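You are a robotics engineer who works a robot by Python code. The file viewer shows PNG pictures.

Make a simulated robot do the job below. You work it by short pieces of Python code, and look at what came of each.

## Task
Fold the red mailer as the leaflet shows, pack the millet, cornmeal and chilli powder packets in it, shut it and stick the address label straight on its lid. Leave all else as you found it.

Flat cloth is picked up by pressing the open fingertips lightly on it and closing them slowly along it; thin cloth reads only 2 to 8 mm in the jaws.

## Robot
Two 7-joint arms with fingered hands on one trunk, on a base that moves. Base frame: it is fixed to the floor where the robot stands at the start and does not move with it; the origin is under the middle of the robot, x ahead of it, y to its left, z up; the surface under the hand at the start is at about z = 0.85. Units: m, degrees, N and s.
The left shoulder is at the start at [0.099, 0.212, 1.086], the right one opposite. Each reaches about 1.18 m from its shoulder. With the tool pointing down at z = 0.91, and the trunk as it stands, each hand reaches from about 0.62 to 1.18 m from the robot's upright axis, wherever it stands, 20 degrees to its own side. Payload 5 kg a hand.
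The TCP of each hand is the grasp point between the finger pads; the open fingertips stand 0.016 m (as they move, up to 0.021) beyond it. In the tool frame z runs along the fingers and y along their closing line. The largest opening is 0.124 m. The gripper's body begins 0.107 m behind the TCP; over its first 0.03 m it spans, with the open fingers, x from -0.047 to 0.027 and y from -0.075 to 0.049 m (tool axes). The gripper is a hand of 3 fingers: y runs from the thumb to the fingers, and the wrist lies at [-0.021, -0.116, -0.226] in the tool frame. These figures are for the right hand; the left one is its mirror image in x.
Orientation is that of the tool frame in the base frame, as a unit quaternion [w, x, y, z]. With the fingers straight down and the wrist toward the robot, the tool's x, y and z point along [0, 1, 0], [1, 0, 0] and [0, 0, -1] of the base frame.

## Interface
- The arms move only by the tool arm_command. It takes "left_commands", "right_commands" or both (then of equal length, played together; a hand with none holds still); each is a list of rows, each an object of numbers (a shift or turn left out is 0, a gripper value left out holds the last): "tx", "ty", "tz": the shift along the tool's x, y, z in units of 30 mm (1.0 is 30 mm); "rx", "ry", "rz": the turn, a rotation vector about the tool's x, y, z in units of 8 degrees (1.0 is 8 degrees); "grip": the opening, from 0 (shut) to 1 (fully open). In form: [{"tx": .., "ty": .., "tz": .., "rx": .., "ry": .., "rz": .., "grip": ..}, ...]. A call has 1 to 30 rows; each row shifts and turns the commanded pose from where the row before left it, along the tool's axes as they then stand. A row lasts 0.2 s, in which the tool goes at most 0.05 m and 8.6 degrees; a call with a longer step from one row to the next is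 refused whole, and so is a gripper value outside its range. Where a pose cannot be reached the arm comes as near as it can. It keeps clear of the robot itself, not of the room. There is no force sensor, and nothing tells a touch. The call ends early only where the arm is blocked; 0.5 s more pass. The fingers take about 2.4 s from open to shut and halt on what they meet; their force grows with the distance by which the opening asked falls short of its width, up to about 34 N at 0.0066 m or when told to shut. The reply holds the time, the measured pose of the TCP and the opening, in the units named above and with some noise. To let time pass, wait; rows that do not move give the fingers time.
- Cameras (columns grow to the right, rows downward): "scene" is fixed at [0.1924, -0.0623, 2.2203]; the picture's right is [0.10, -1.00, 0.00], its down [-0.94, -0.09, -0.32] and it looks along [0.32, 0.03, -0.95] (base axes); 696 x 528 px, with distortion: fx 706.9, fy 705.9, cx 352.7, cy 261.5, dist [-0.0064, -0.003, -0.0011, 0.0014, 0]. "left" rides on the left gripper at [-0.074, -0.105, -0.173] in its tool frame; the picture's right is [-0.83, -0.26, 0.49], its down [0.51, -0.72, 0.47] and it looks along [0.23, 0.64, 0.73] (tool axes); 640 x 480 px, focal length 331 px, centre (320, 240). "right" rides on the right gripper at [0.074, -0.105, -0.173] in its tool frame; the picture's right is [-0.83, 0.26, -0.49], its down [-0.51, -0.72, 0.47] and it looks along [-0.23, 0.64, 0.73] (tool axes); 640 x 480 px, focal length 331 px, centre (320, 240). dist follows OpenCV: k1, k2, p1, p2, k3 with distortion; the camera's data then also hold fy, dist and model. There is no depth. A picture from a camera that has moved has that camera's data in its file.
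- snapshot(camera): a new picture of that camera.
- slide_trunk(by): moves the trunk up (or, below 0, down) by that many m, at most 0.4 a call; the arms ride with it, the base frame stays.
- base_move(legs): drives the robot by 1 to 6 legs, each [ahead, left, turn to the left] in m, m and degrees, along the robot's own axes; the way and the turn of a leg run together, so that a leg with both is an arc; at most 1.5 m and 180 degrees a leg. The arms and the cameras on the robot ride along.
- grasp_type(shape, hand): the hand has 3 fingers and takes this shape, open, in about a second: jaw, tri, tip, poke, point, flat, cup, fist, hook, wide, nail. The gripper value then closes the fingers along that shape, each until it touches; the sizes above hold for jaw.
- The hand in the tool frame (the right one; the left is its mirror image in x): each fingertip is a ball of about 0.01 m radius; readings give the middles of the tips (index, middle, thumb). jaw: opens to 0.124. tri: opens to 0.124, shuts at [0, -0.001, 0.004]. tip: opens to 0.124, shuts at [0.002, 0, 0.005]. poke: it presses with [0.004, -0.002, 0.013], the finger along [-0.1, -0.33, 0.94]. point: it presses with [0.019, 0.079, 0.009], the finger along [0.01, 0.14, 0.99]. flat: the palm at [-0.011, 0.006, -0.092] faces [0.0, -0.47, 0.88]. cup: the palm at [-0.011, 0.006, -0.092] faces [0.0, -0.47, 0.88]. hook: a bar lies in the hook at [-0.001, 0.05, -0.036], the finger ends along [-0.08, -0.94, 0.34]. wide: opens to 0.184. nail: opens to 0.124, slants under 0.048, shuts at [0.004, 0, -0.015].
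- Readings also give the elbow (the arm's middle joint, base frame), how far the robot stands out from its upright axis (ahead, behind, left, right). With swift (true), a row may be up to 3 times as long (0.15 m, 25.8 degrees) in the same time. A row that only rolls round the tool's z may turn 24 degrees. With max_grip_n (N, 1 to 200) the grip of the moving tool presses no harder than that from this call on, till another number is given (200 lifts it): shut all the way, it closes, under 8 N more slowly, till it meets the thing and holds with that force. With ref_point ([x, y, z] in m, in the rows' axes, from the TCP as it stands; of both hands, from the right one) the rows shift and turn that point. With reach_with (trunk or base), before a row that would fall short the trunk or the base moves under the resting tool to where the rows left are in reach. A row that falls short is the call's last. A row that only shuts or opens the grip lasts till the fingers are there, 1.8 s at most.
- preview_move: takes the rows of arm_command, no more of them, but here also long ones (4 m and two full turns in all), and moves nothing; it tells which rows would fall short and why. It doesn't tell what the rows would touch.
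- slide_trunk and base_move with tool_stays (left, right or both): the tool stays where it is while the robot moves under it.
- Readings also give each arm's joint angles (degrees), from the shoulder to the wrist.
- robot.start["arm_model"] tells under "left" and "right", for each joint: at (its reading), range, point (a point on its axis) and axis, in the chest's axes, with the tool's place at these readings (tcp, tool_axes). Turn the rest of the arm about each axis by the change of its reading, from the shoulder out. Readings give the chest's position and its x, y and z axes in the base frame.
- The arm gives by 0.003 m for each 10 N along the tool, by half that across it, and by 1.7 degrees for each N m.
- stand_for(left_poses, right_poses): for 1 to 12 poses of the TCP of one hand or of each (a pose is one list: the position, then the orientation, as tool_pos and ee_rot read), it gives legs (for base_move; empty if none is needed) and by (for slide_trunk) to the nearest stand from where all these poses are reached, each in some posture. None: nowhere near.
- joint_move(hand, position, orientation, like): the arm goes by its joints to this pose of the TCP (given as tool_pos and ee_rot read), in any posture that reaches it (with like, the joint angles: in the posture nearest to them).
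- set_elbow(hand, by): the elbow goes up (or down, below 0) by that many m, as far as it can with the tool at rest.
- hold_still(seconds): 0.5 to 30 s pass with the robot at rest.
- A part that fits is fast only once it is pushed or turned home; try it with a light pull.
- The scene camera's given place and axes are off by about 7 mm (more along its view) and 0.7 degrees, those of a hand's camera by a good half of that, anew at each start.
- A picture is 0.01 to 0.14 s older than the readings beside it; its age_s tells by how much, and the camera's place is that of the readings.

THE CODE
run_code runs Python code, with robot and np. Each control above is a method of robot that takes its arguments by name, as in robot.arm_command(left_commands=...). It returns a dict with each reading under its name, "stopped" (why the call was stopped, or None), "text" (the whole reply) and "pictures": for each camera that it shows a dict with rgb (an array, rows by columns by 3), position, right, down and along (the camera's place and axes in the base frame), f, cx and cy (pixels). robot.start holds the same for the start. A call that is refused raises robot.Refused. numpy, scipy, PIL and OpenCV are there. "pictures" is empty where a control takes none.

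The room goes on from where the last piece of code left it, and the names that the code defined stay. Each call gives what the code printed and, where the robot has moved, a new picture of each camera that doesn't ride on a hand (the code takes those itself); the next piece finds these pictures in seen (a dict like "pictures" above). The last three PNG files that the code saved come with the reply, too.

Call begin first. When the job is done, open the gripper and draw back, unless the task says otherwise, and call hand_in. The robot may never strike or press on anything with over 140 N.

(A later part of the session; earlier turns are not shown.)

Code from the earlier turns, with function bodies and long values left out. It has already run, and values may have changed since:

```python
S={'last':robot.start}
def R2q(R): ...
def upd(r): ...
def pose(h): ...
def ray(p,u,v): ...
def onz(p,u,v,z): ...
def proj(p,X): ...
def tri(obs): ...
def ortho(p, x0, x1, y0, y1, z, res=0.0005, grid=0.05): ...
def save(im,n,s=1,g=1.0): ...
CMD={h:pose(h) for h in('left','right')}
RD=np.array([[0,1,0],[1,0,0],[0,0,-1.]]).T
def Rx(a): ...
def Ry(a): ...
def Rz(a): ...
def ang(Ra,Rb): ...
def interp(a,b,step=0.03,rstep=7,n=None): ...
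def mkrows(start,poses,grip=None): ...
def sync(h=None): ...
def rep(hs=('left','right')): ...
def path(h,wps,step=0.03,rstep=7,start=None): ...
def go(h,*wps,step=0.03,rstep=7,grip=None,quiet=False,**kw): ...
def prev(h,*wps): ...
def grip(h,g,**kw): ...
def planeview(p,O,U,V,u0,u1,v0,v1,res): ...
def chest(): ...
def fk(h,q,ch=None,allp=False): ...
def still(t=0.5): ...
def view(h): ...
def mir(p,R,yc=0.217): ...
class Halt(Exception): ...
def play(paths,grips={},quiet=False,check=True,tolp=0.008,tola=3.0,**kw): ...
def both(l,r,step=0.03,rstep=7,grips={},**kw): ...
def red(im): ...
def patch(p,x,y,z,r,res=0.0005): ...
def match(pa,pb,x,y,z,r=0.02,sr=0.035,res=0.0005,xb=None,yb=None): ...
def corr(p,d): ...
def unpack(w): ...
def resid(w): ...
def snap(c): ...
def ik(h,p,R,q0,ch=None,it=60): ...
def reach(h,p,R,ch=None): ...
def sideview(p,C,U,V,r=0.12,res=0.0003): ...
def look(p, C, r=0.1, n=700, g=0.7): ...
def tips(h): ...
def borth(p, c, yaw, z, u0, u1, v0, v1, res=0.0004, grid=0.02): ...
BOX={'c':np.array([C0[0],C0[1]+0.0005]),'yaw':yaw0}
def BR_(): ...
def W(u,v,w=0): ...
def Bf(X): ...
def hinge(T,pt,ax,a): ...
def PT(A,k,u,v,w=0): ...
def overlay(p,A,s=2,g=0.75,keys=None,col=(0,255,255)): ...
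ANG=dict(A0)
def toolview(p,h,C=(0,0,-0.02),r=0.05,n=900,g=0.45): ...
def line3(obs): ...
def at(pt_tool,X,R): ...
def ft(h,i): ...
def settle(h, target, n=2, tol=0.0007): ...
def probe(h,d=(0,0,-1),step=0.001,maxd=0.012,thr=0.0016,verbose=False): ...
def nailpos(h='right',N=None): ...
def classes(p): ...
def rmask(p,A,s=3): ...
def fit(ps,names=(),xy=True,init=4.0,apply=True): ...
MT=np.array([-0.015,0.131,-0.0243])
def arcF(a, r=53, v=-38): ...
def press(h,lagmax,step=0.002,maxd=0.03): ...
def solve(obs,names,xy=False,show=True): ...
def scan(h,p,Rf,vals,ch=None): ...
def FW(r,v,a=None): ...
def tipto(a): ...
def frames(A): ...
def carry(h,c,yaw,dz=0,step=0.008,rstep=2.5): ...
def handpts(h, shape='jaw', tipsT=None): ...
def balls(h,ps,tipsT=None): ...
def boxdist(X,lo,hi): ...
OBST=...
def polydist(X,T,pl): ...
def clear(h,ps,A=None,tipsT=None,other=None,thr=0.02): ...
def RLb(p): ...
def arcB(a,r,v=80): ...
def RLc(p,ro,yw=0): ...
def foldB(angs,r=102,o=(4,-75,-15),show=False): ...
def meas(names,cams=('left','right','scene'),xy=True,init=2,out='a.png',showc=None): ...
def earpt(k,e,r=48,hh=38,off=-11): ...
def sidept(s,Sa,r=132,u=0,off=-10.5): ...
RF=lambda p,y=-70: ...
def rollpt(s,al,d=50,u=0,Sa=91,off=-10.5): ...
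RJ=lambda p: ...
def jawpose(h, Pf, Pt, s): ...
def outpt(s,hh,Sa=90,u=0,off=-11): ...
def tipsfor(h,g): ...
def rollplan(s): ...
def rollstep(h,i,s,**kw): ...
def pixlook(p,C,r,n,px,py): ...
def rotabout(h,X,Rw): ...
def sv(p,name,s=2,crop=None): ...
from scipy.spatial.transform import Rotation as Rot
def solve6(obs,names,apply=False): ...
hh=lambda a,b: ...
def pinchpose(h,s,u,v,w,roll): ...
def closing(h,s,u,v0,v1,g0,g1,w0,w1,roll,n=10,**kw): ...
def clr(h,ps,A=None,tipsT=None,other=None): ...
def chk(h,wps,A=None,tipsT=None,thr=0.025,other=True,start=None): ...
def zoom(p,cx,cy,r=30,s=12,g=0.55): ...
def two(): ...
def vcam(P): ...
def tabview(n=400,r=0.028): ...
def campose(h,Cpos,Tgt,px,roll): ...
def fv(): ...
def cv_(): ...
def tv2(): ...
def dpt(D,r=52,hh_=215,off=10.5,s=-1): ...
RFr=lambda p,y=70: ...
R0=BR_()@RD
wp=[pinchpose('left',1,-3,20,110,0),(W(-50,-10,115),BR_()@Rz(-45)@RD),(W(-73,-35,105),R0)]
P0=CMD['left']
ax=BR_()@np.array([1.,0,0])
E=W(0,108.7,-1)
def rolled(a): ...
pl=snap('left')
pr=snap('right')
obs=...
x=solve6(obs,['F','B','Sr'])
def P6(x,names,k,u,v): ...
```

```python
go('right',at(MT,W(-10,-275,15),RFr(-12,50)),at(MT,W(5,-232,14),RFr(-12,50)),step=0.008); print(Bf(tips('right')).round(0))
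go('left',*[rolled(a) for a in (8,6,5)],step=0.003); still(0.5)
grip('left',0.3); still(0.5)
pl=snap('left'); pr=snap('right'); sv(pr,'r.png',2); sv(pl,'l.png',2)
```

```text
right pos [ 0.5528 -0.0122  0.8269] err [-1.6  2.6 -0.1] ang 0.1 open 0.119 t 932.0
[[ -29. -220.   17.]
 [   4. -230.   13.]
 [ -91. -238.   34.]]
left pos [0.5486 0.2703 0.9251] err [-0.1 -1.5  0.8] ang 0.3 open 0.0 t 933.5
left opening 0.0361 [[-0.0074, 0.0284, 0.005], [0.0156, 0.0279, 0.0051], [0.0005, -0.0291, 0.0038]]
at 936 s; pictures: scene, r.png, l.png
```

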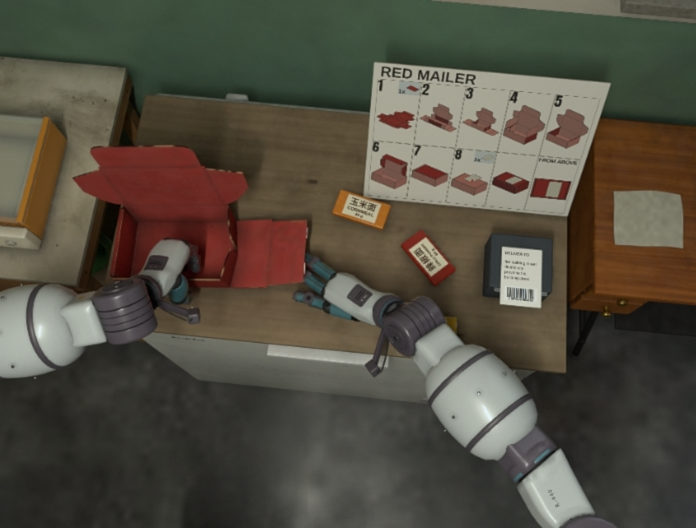

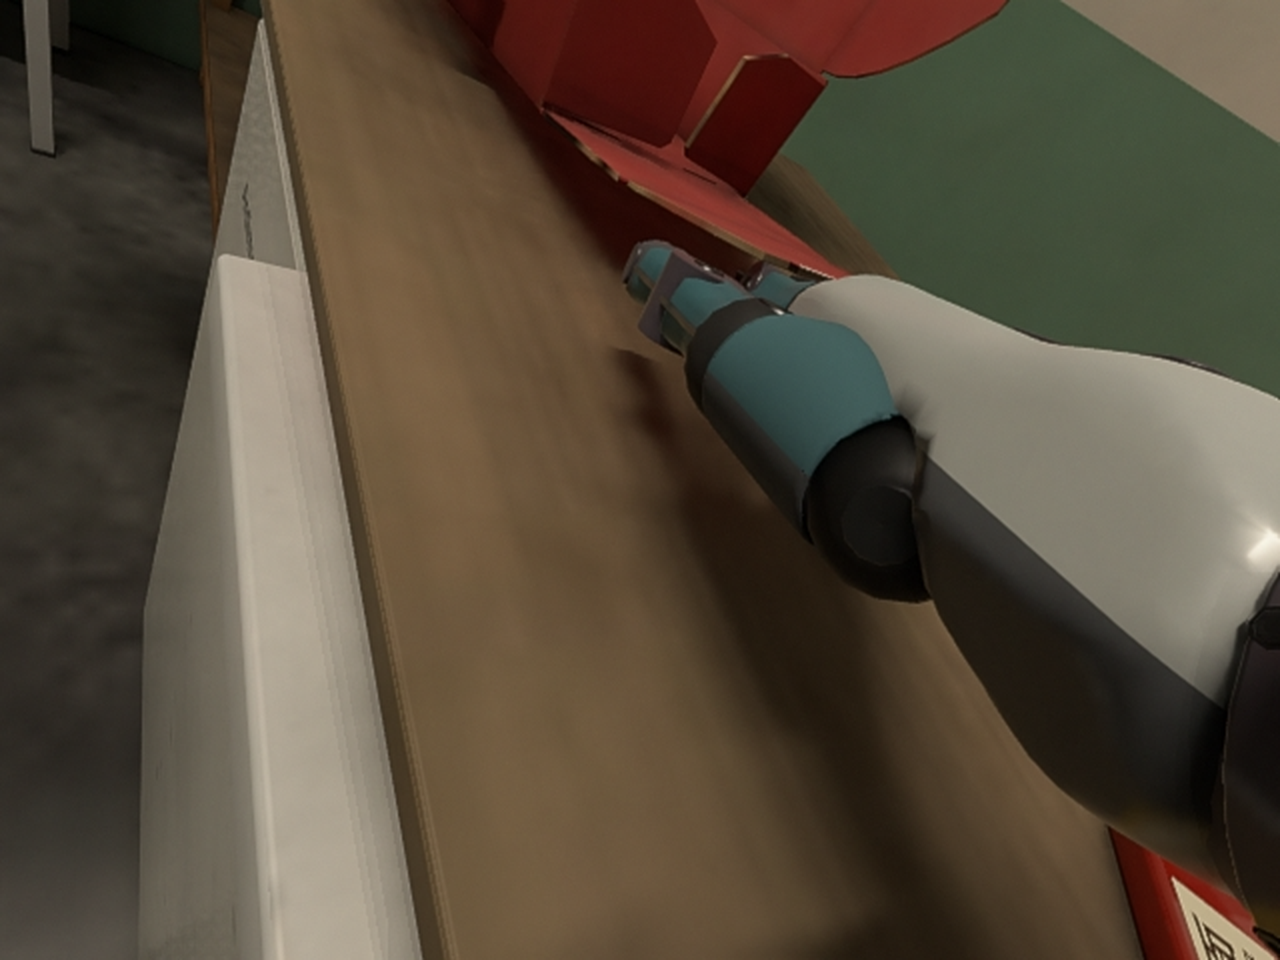

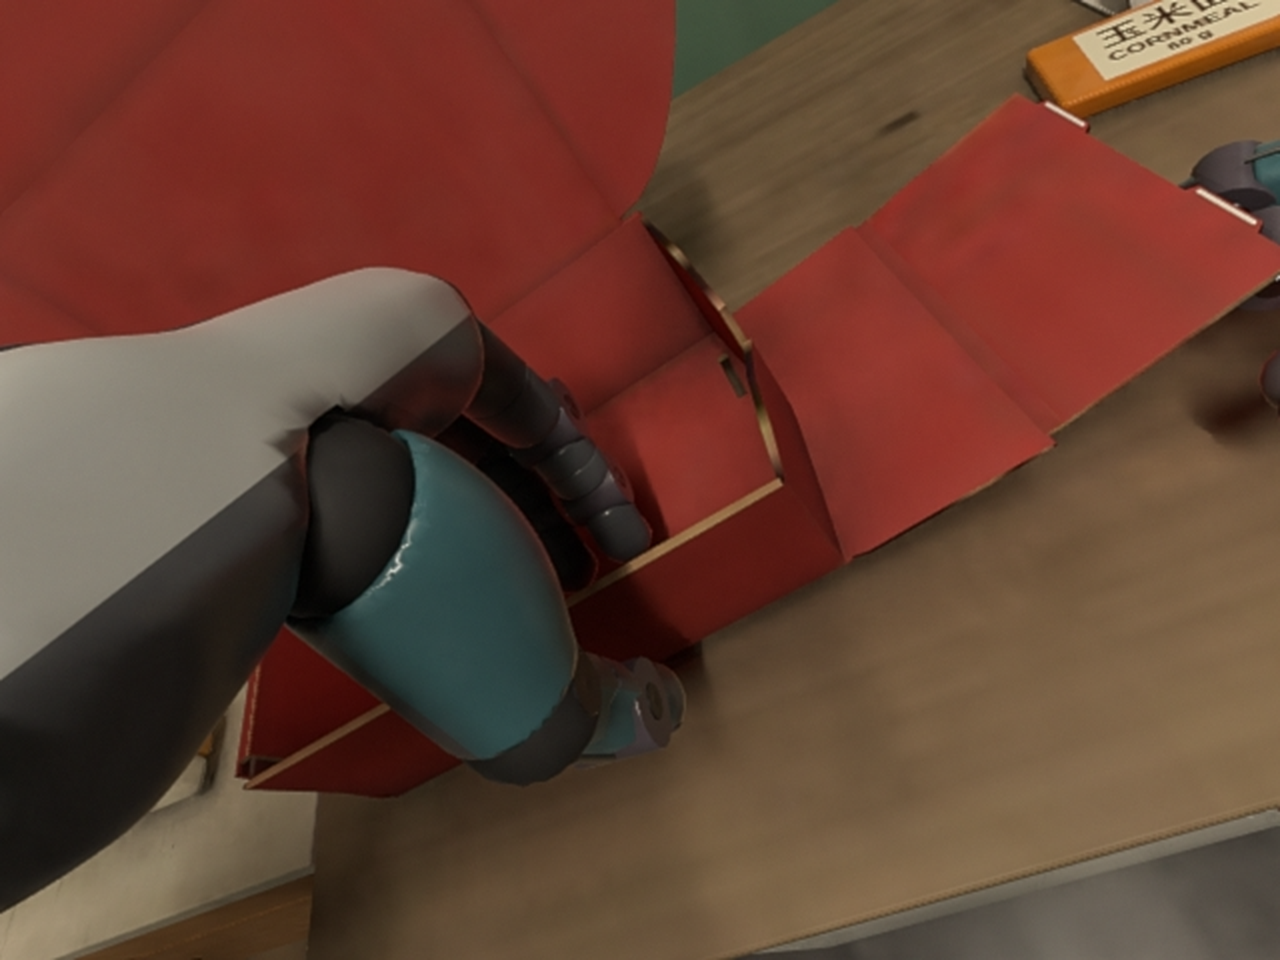

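```python
obs=[(pr,'Sr',(-70,-179),hh(614,180)),(pr,'base',(-70,-107.5),hh(544,110)),(pr,'B',(141,-104.5),hh(826,82)),
(pl,'Ir',(64,-254.5),hh(1015,95)),(pl,'Sr',(-70,-179),hh(1055,444)),(pl,'base',(-70,-107.5),hh(846,561)),(pl,'F',(-139.5,-104.5),hh(781,482)),(pl,'F',(-139.5,104.5),hh(246,786)),(pl,'B',(141,-104.5),hh(642,214))]
x=solve6(obs,['F','B','Sr','Ir'])
BOX['c']=BOX['c']+x[:2]/1000; BOX['yaw']+=x[5]
sync('left'); c=Bf(CMD['left'][0])
wp=[(W(c[0],c[1],115),R0),(W(-45,10,115),BR_()@Rz(-45)@RD),pinchpose('left',1,-5,38,110,0)]
if chk('left',wp,thr=0.04)>0.008: go('left',*wp,step=0.02)
grip('left',0.15,max_grip_n=30)
wp=[pinchpose('left',1,-5,38,30,0)]; chk('left',wp,thr=0.04)
go('left',*wp,step=0.012); go('left',pinchpose('left',1,-5,38,17,0),step=0.003); press('left',0.006)
pl=snap('left'); pr=snap('right'); ps=snap('scene'); ANG['Sr']=12; ANG['Ir']=4
save(np.hstack([overlay(pl,ANG,1.2),overlay(pr,ANG,1.2)]),'a.png')
```

```text
c [0.6203 0.3063 0.8755] roll -5.5 pitch 0.7 yaw 2.1 {'F': np.float64(85.0), 'B': np.float64(87.2), 'Sr': np.float64(3.9), 'Ir': np.float64(11.7)} res [ 3.1  0.3 -0.  -0.9  0.7 -0.1 -0.1  0.  -0.9  2.2  2.5 -0.2 -0.2  0.9 -0.3 -0.8 -0.4  0.7]
left path n=24: F:15(thumb2@0) Il:35(thumb2@23) Ml:35(thumb2@23) Sl:40(thumb2@23) hand:170(index2/index2@0)
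left pos [0.6137 0.344  0.9749] err [-0.2 -0.1  0.9] ang 0.4 open 0.0363 t 940.0
left opening 0.016 [[-0.0078, 0.0165, 0.0052], [0.0149, 0.0187, 0.0053], [-0.0004, -0.0173, 0.0037]]
left path n=7: Ml:9(thumb1@6) Il:9(thumb1@6) Sl:14(thumb1@6) base:14(thumb2@6) board:15(thumb2@6) FEl:23(thumb1@6) BEl:29(thumb1@6) hand:194(middle1/index2@6)
left pos [0.6154 0.346  0.896 ] err [1.5 1.9 2. ] ang 0.3 open 0.0171 t 943.5
left pos [0.6136 0.3442 0.8833] err [-0.3  0.1  2.3] ang 0.3 open 0.0172 t 945.0
left lags [0.6, 2.4, 4.2, 6.6] ang 0.4 tips [[-13.4, 20.3, 12.7], [9.6, 19.5, 12.8], [-4.6, 59.3, 14.3]]
at 948 s; pictures: scene, a.png
```

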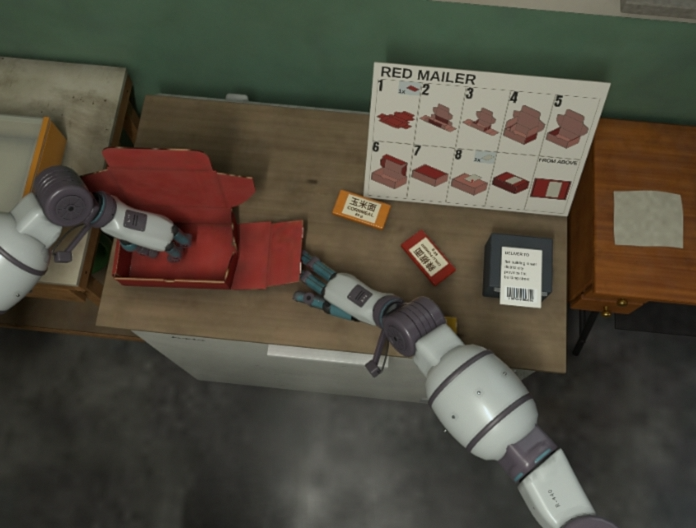

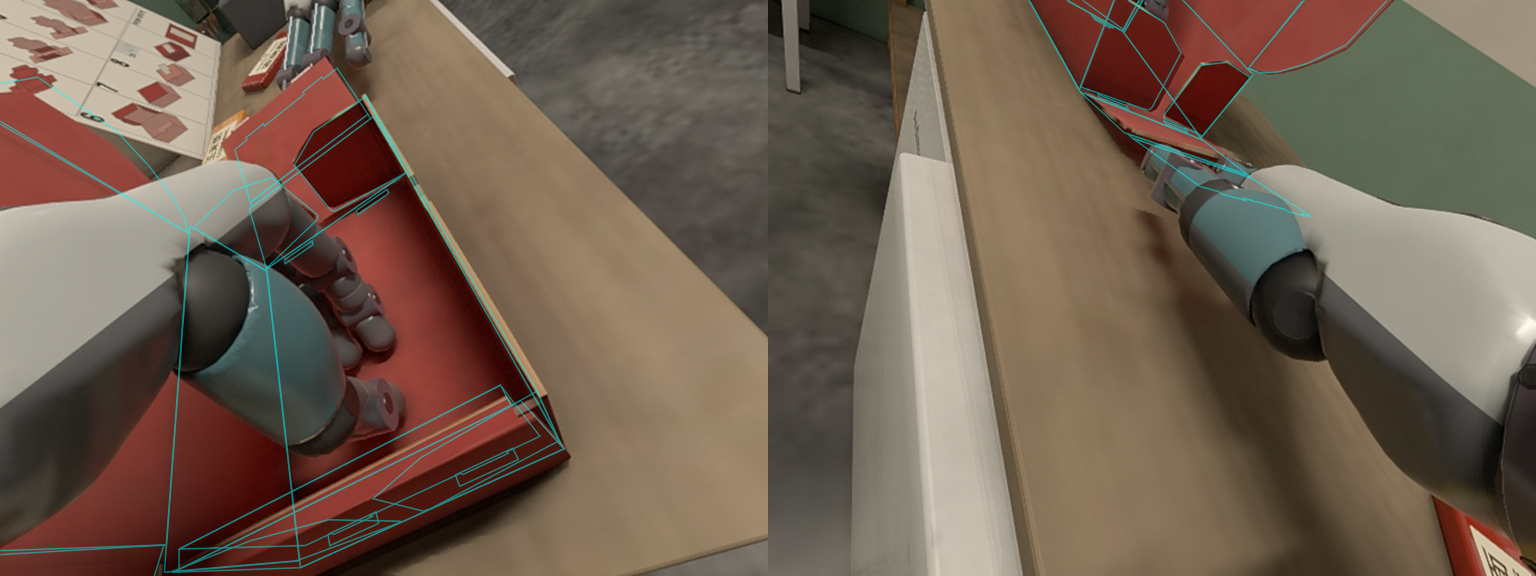

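```python
save(np.hstack([zoom(pl,265,70,70,5,0.7),zoom(pr,340,120,70,5,0.7)]),'a.png'); save(zoom(ps,290,262,50,8,0.8),'s.png')
```

```text
at 948 s; pictures: a.png, s.png
```

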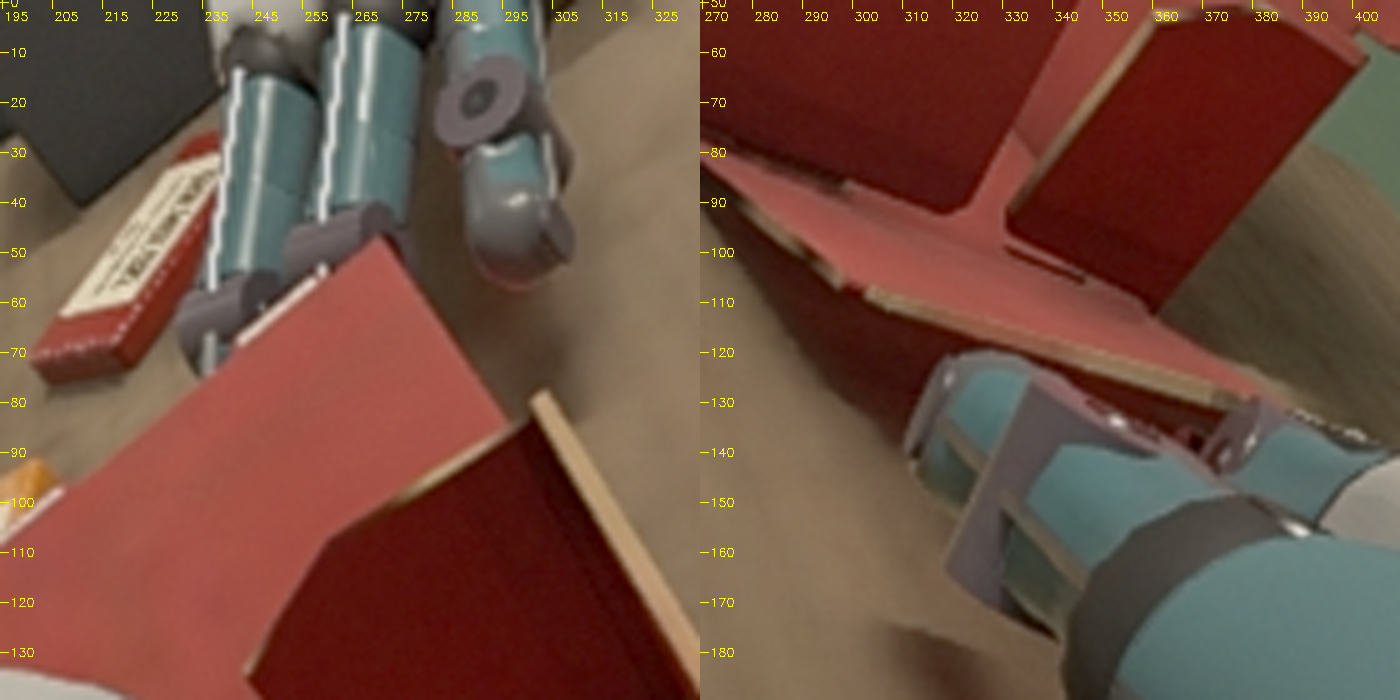

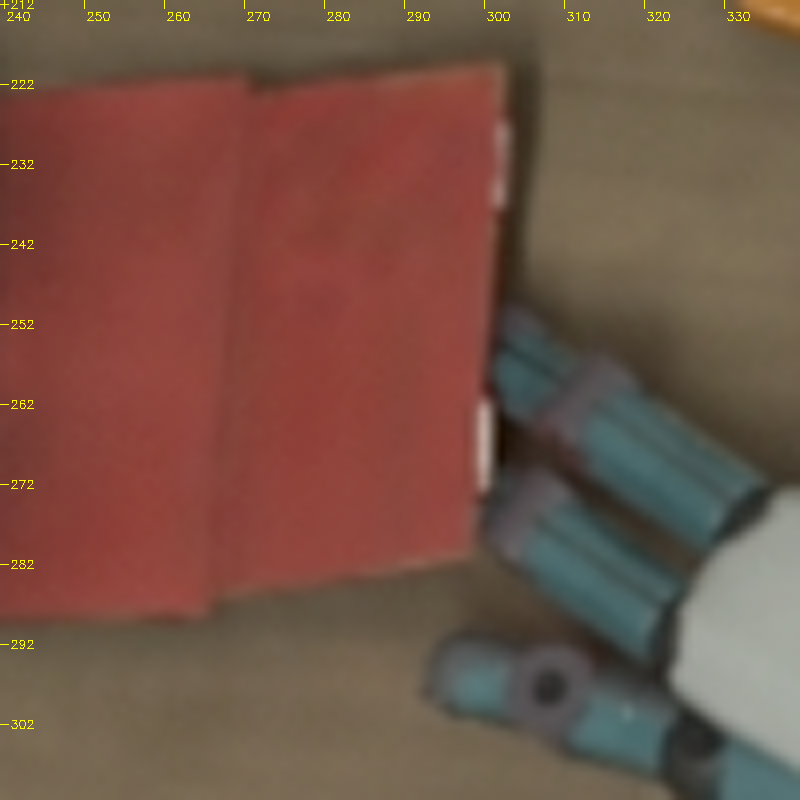

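```python
obs=[(pl,'Ir',(-64,-254.5),(270.5,47.5)),(pr,'Ir',(-64,-254.5),(372.5,130)),(pr,'Sr',(-70,-179),(297.5,107)),(ps,'Sr',(-70,-179),(265.5,288)),(ps,'Ir',(-64,-254.5),(298.5,280.5)),(ps,'Ir',(64,-254.5),(302.5,220)),(ps,'Sr',(70,-179),(270.5,221)),
(pl,'F',(-139.5,-104.5),(302.5,78.5)),(pl,'base',(-70,107.5),(569/1.2,457/1.2)),(pl,'F',(-139.5,104.5),(545/1.2,393/1.2)),(pr,'B',(141,-104.5),(402,61.5))]
solve(obs,['F','B','Sr','Ir'],xy=True)
print(Bf(PT(ANG,'Ir',0,-254.5)).round(1),Bf(PT(ANG,'Sr',0,-179)).round(1),Bf(tips('right')).round(0))
```

```text
{'F': 84.7, 'B': 84.8, 'Sr': 13.5, 'Ir': 14.5} [0.6209 0.3096] 2.8 res [ 0.6  1.7 -1.7 -1.3  1.3 -0.2 -0.1 -0.3  0.1  0.6 -0.2 -1.  -0.2  0.3  1.1  1.9 -1.1 -2.7  0.3  0.6  0.9 -1. ]
[  -0.  -244.3   50.6] [   0.  -177.    16.7] [[ -29. -225.   18.]
 [   4. -234.   15.]
 [ -90. -244.   35.]]
at 948 s; pictures: none, as the robot has not moved
```

```python
for al in (70,85,100,115): print(al,clear('left',pose('left'),{'Sr':90,'Mr':al*0.2,'Ir':al*0.8},thr=0.02))
wp=[at(MT,W(5,-228,28),RFr(-16,55)),at(MT,W(6,-215,40),RFr(-20,62)),at(MT,sidept(-1,33,100,8),RFr(-20,68))]
chk('right',wp,thr=0.04)
go('right',*wp,step=0.005,rstep=3); still(0.5)
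pl=snap('left'); pr=snap('right'); ANG.update(Sr=30,Ir=12)
save(np.hstack([overlay(pl,ANG,1.2),overlay(pr,ANG,1.2)]),'a.png')
```

```text
70 Il:0(thumb1) Ml:0(thumb1) base:2(thumb2) board:3(thumb2) Sl:6(thumb1) FEl:15(thumb1) Ir:20(middle1)
85 Il:0(thumb1) Ml:0(thumb1) base:2(thumb2) board:3(thumb2) Sl:6(thumb1) Ir:11(middle1) FEl:15(thumb1)
100 Il:0(thumb1) Ml:0(thumb1) base:2(thumb2) board:3(thumb2) Sl:6(thumb1) Ir:7(middle1) FEl:15(thumb1)
115 Il:0(thumb1) Ml:0(thumb1) base:2(thumb2) board:3(thumb2) Sl:6(thumb1) Ir:13(middle1) FEl:15(thumb1)
right path n=6: Ir:-10(index2@1) board:11(middle2@0) Mr:20(middle2@5) Sr:25(middle2@5) hand:156(middle2/middle1@5)
right pos [0.5838 0.0087 0.8449] err [-2.7 -1.   2.9] ang 0.3 open 0.0 t 950.1
at 951 s; pictures: scene, a.png
```

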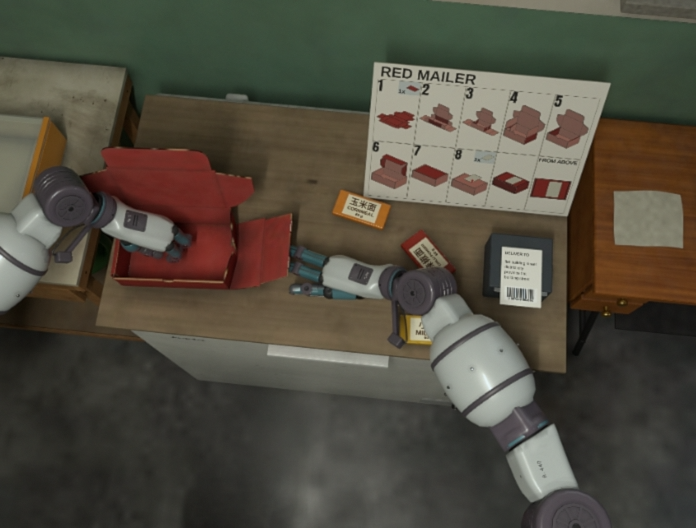

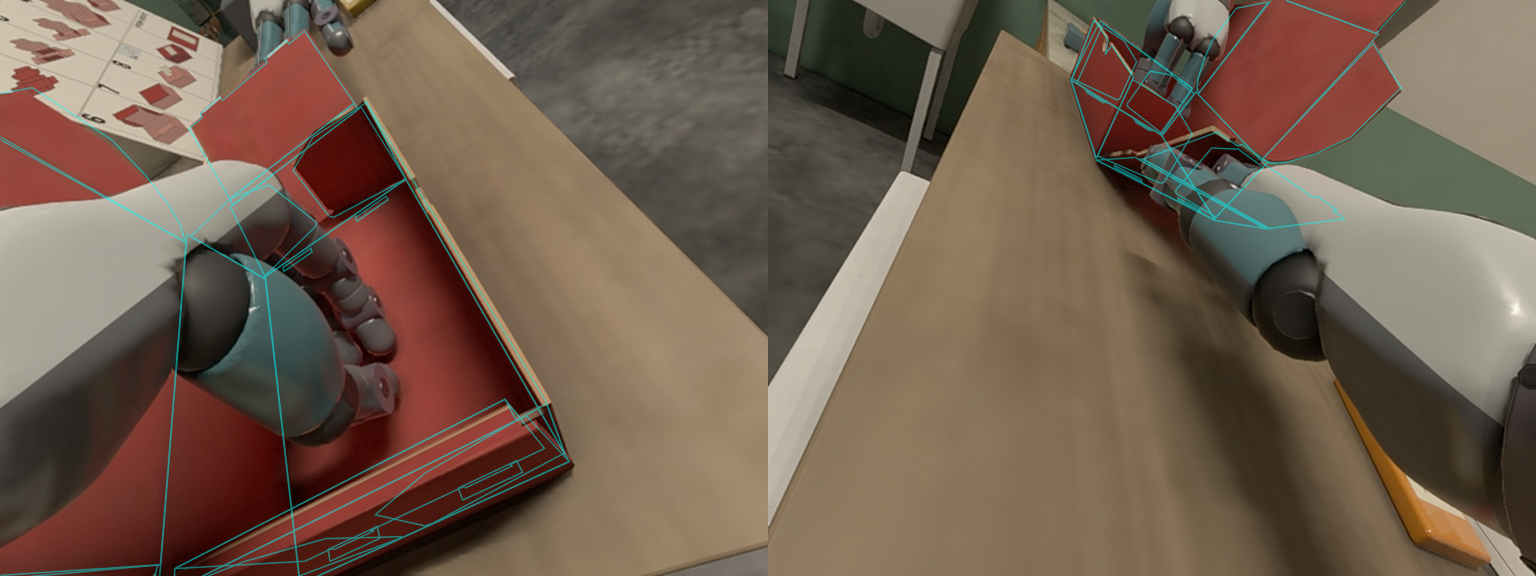

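```python
ANG.update(Ir=0,Mr=0)
wp=[at(MT,sidept(-1,a,95,8),RFr(p_,y_)) for a,p_,y_ in((42,-18,72),(52,-13,76),(62,-6,80),(72,2,83),(82,10,86),(90,16,88))]
chk('right',wp,A={'Sr':90},thr=0.04)
go('right',*wp,step=0.007,rstep=3); still(0.5)
pl=snap('left'); pr=snap('right'); ANG.update(Sr=88,Ir=10)
save(np.hstack([overlay(pl,ANG,1.2),overlay(pr,ANG,1.2)]),'a.png'); print(Bf(tips('right')).round(0))
```

```text
right path n=16: Ir:1(middle2@15) Mr:10(middle2@15) Sr:15(middle2@15) BEr:24(middle2@15) FEr:32(middle2@15) hand:86(middle2/middle1@15)
right pos [0.6212 0.0604 0.972 ] err [-0.2  1.1  0.3] ang 0.3 open 0.1191 t 957.0
[[ -23. -127.  105.]
 [   8. -117.   95.]
 [ -59. -165.  144.]]
at 958 s; pictures: scene, a.png
```

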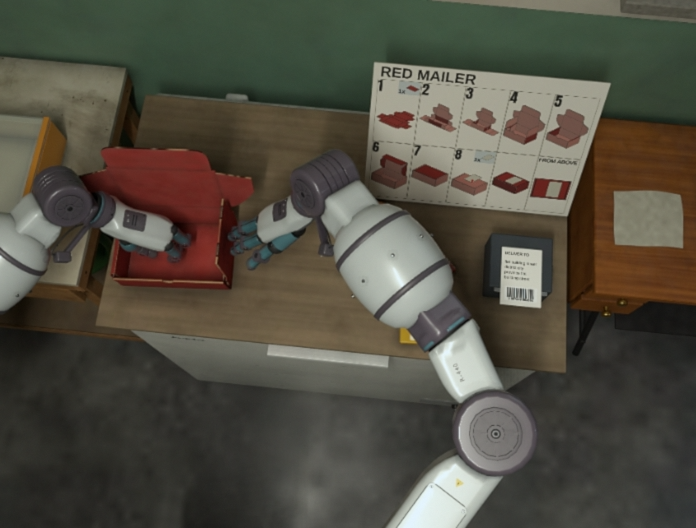

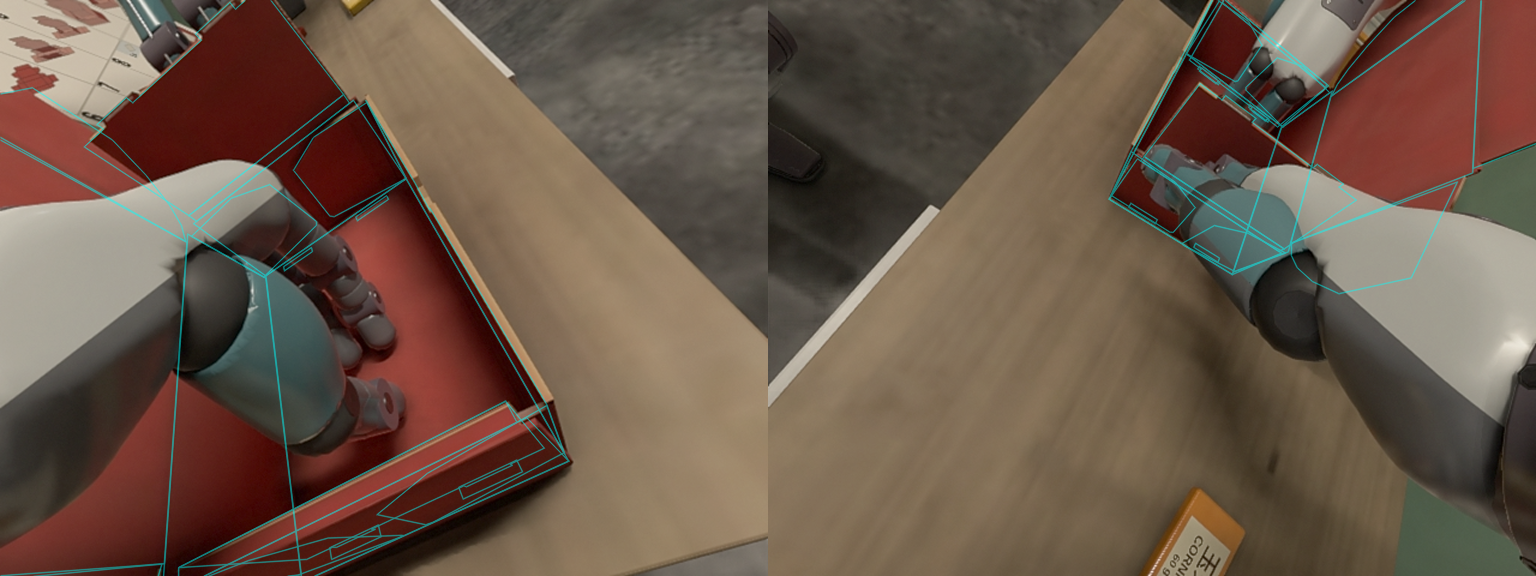

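```python
def MI(al): M=max(al-113,min(7,al*0.25)); return M,al-M
def rollpt2(s,al,d=50,u=0,Sa=90,off=-10.5):
    k='l' if s>0 else 'r'; M,I=MI(al); return PT({**ANG,'S'+k:Sa,'M'+k:M,'I'+k:I},'I'+k,u,s*(185.5+d),off)
als=(10,22,34,46,58,70,82,94)
wp=[at(MT,rollpt2(-1,al,d,6),RFr(p_,88)) for al,d,p_ in zip(als,(30,40,46,48,48,48,48,48),(18,20,22,24,26,28,28,28))]
for al,P in zip(als,wp): M,I=MI(al); print(al,clear('right',P,{'Sr':90,'Mr':M,'Ir':I},other=(pose('left'),),thr=0.03))
go('right',*wp,step=0.007,rstep=3); still(0.5)
pl=snap('left'); pr=snap('right'); ANG.update(Sr=88,Mr=7,Ir=87)
save(np.hstack([overlay(pl,ANG,1.2),overlay(pr,ANG,1.2)]),'a.png'); print(Bf(tips('right')).round(0))
```

```text
10 Ir:0(middle2) Mr:22(middle2) Sr:28(middle2)
22 Ir:0(middle2)
34 Ir:0(middle2)
46 Ir:0(middle2) hand:49(middle2/palm)
58 Ir:0(middle2) hand:41(middle2/palm)
70 Ir:0(middle2) hand:36(middle2/palm)
82 Ir:0(middle2) hand:29(middle2/middle1)
94 Ir:0(middle2) hand:24(middle2/middle1)
right pos [0.6145 0.1265 0.9896] err [-1.9  1.9  0.5] ang 0.6 open 0.1191 t 961.8
[[-27. -64.  98.]
 [  4. -56.  87.]
 [-63. -93. 145.]]
at 962 s; pictures: scene, a.png
```

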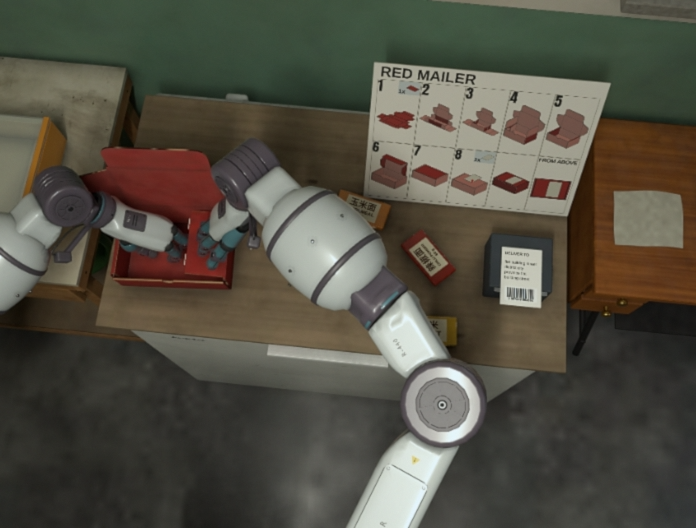

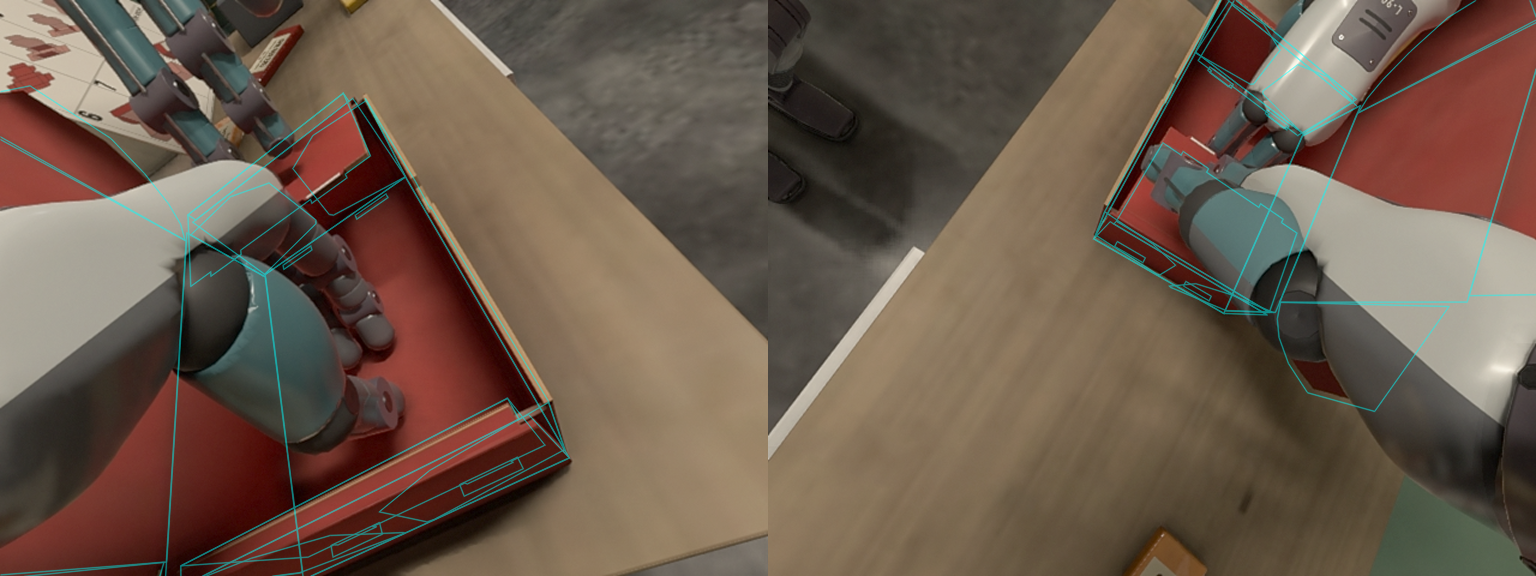

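```python
als=(105,116,127,138)
wp=[at(MT,rollpt(-1,al,48,6),RFr(p_,88)) for al,p_ in zip(als,(28,28,28,28))]
for al,P in zip(als,wp): print(al,clear('right',P,{'Sr':90,'Mr':al/2,'Ir':al/2},other=(pose('left'),),thr=0.03))
go('right',*wp,step=0.006,rstep=3); still(0.5)
pl=snap('left'); pr=snap('right'); ANG.update(Sr=90,Mr=40,Ir=98)
save(np.hstack([overlay(pl,ANG,1.2),overlay(pr,ANG,1.2)]),'a.png'); print(Bf(tips('right')).round(0))
```

```text
105 Ir:0(middle2) hand:15(middle2/middle1)
116 Ir:0(middle2) hand:14(middle2/middle1)
127 Ir:0(middle2) hand:17(middle2/middle1) Mr:26(thumb2)
138 Ir:1(middle2) Mr:17(thumb2) Sr:21(thumb2) FEr:23(thumb2) hand:23(middle2/middle1) F:25(thumb2)
right pos [0.6138 0.1242 0.9504] err [-2.7  2.2  2. ] ang 0.7 open 0.1191 t 964.7
[[-28. -66.  59.]
 [  3. -57.  47.]
 [-64. -95. 106.]]
at 965 s; pictures: scene, a.png
```

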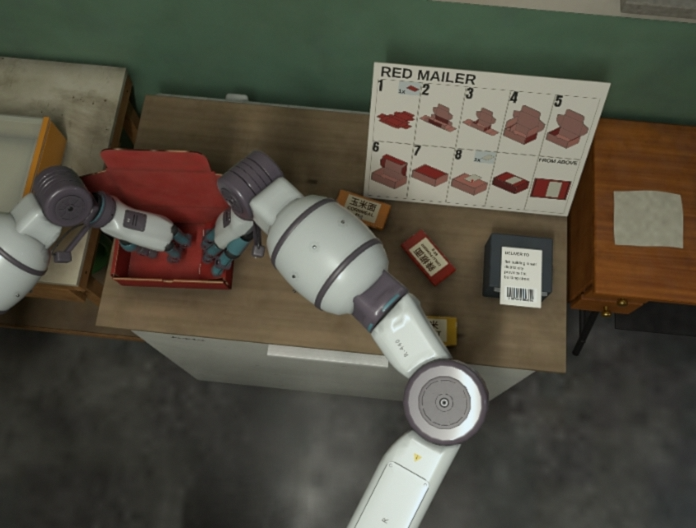

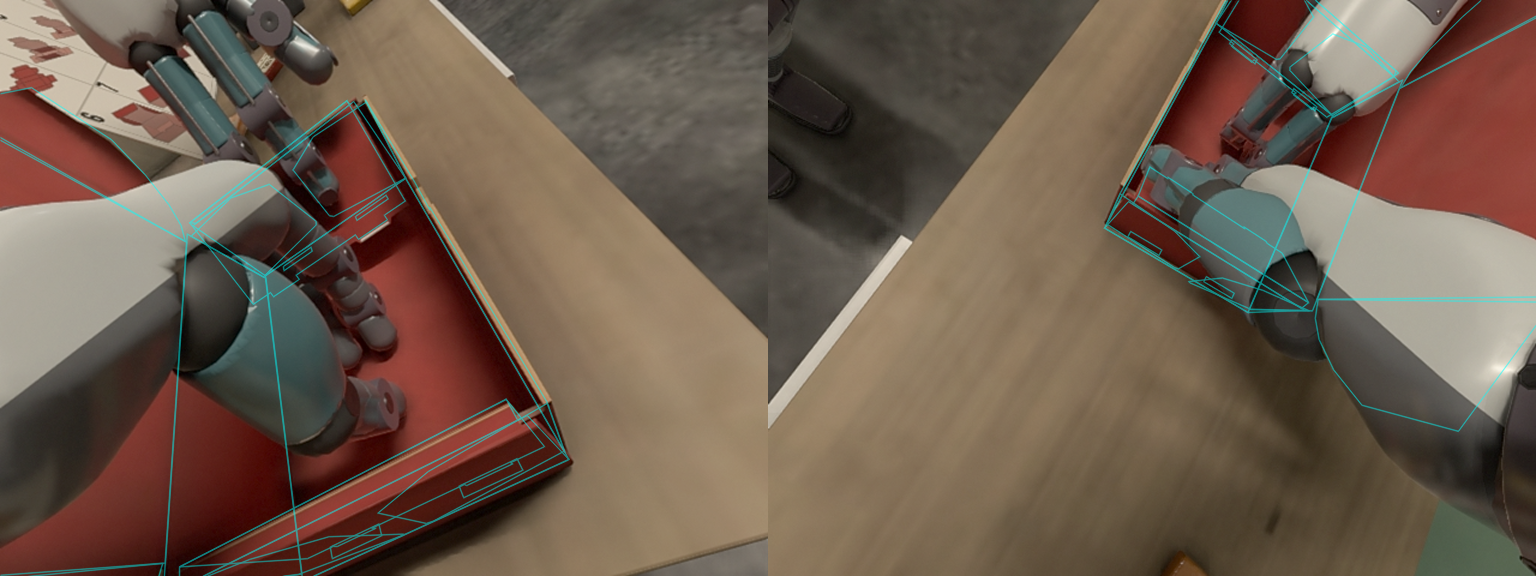

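```python
wp=[at(MT,W(6,-58,75),RFr(28,88)),at(MT,W(6,-75,115),RFr(28,88)),at(MT,W(0,-95,150),RFr(26,88)),at(MT,W(-10,-140,175),RFr(20,88))]
go('right',*wp,step=0.008,rstep=3); still(0.5)
pl=snap('left'); pr=snap('right'); ps=snap('scene'); ANG.update(Sr=66,Mr=20,Ir=78)
save(overlay(pl,ANG,2),'l.png'); save(overlay(pr,ANG,2),'r.png')
```

```text
right pos [0.6021 0.0372 1.0618] err [-2.4 -0.5  0.8] ang 0.1 open 0.1191 t 970.1
at 971 s; pictures: scene, l.png, r.png
```

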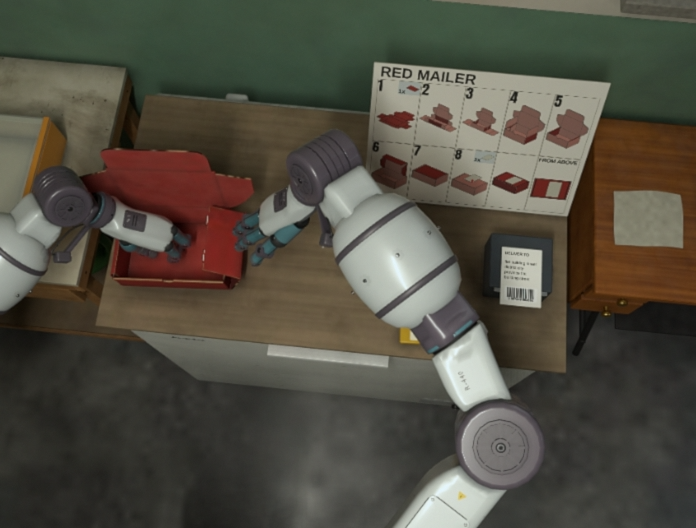

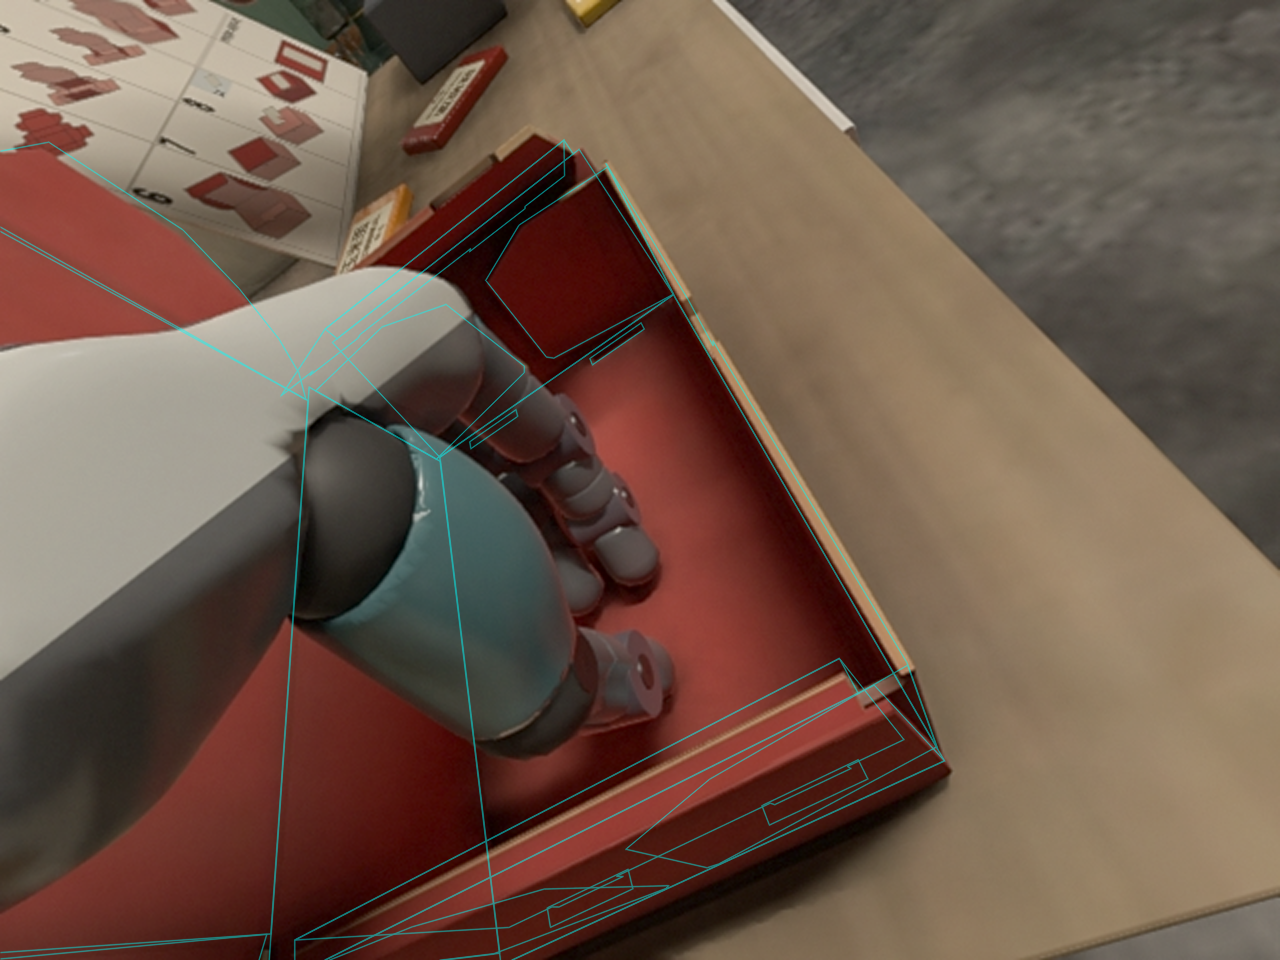

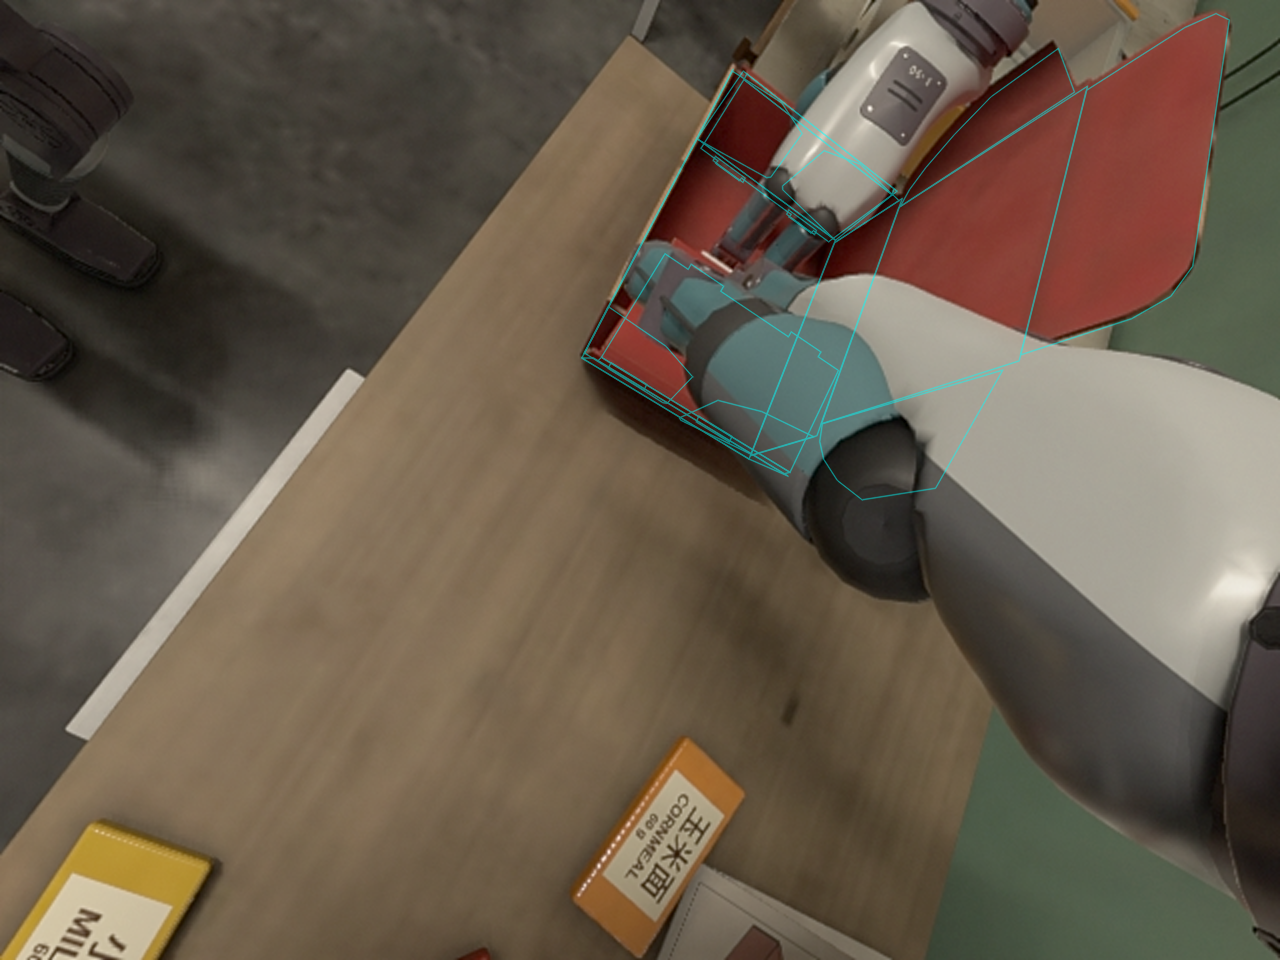

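```python
solve([(pl,'Ir',(-64,-254.5),hh(535,133)),(pr,'Sr',(-70,-179),hh(586,351)),(pr,'Mr',(-67,-185.5),hh(602,357)),(pl,'Sr',(-70,-179),hh(582,149)),(pr,'Ir',(-48,-257),hh(702,251))],['Sr','Mr','Ir'])
r=upd(robot.grasp_type(shape='jaw',hand='right')); sync('right'); print(Bf(tips('right')).round(0))
U0=-3; PL=rollplan(-1)
for i,(Sa,al,Pf,Pt) in enumerate(PL):
    t,g=jawpose('right',Pf,Pt,-1); M,I=(ANG['Mr'],ANG['Ir']) if i<2 else (al*0.35,al*0.65)
    print(i,al,'g %.2f'%g,Bf(t[0]).round(0),'tilt %.0f'%np.degrees(np.arcsin(t[1][2,1])),clear('right',t,{'Sr':Sa,'Mr':M,'Ir':I},tipsfor('right',g),other=(pose('left'),),thr=0.012),'%.3f %.0f'%reach('right',*t)[1:])
```

```text
{'Sr': 67.0, 'Mr': 43.8, 'Ir': 40.0} [0.6209 0.3096] 2.8 res [-0.2 -0.2  4.1  2.2  0.9 -2.9 -1.7 -0.  -1.3  2.8]
[[ -38. -205.  169.]
 [ -13. -204.  169.]
 [ -42. -331.  214.]]
0 91 g 0.62 [  -5. -148.   93.] tilt 34  0.000 36
1 91 g 0.60 [  -5. -142.   80.] tilt 31 Ir:-3(index2) 0.000 38
2 91 g 0.59 [  -5. -121.   76.] tilt 28 Ir:-1(middle2) hand:45(middle2/middle1) 0.000 39
3 92 g 0.52 [ -5. -99.  72.] tilt 25 Ir:-1(index2) hand:24(middle2/middle1) 0.000 40
4 104 g 0.38 [ -5. -90.  67.] tilt 23 FEr:-2(thumb2) Sr:-2(thumb2) Ir:-1(index2) BEr:3(thumb2) Mr:10(thumb2) hand:16(middle1/palm) 0.000 42
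5 116 g 0.35 [ -5. -90.  61.] tilt 16 FEr:-2(thumb2) Sr:-2(thumb2) Ir:-1(middle2) BEr:3(thumb2) hand:8(middle1/palm) Mr:10(thumb2) 0.000 45
6 128 g 0.32 [ -5. -91.  55.] tilt 11 FEr:-2(thumb2) Sr:-2(thumb2) Ir:0(index2) BEr:3(thumb2) hand:6(middle1/palm) Mr:10(thumb2) 0.000 46
7 140 g 0.28 [ -5. -93.  49.] tilt 7 FEr:-2(thumb2) Sr:-2(thumb2) Ir:0(index2) BEr:2(thumb2) hand:5(middle1/middle1) Mr:11(thumb2) 0.000 45
8 152 g 0.23 [ -5. -95.  43.] tilt 4 FEr:-3(thumb2) Sr:-2(thumb2) Ir:0(middle2) BEr:2(thumb2) hand:5(middle1/middle1) Mr:11(thumb2) 0.000 44
9 164 g 0.17 [ -5. -99.  38.] tilt 1 FEr:-3(thumb2) Sr:-2(thumb2) Ir:1(middle2) BEr:2(thumb2) hand:7(middle1/middle1) Mr:12(thumb2) 0.000 43
10 174 g 0.11 [  -5. -102.   35.] tilt -1 FEr:-3(thumb2) Sr:-2(thumb2) Ir:1(middle2) BEr:2(thumb2) hand:10(middle1/middle1) Mr:11(thumb2) 0.000 42
11 182 g 0.06 [  -5. -105.   34.] tilt -4 FEr:-3(thumb2) Sr:-2(thumb2) Ir:1(index2) BEr:1(thumb2) Mr:10(thumb2) hand:12(middle1/middle1) 0.000 41
at 972 s; pictures: scene
```

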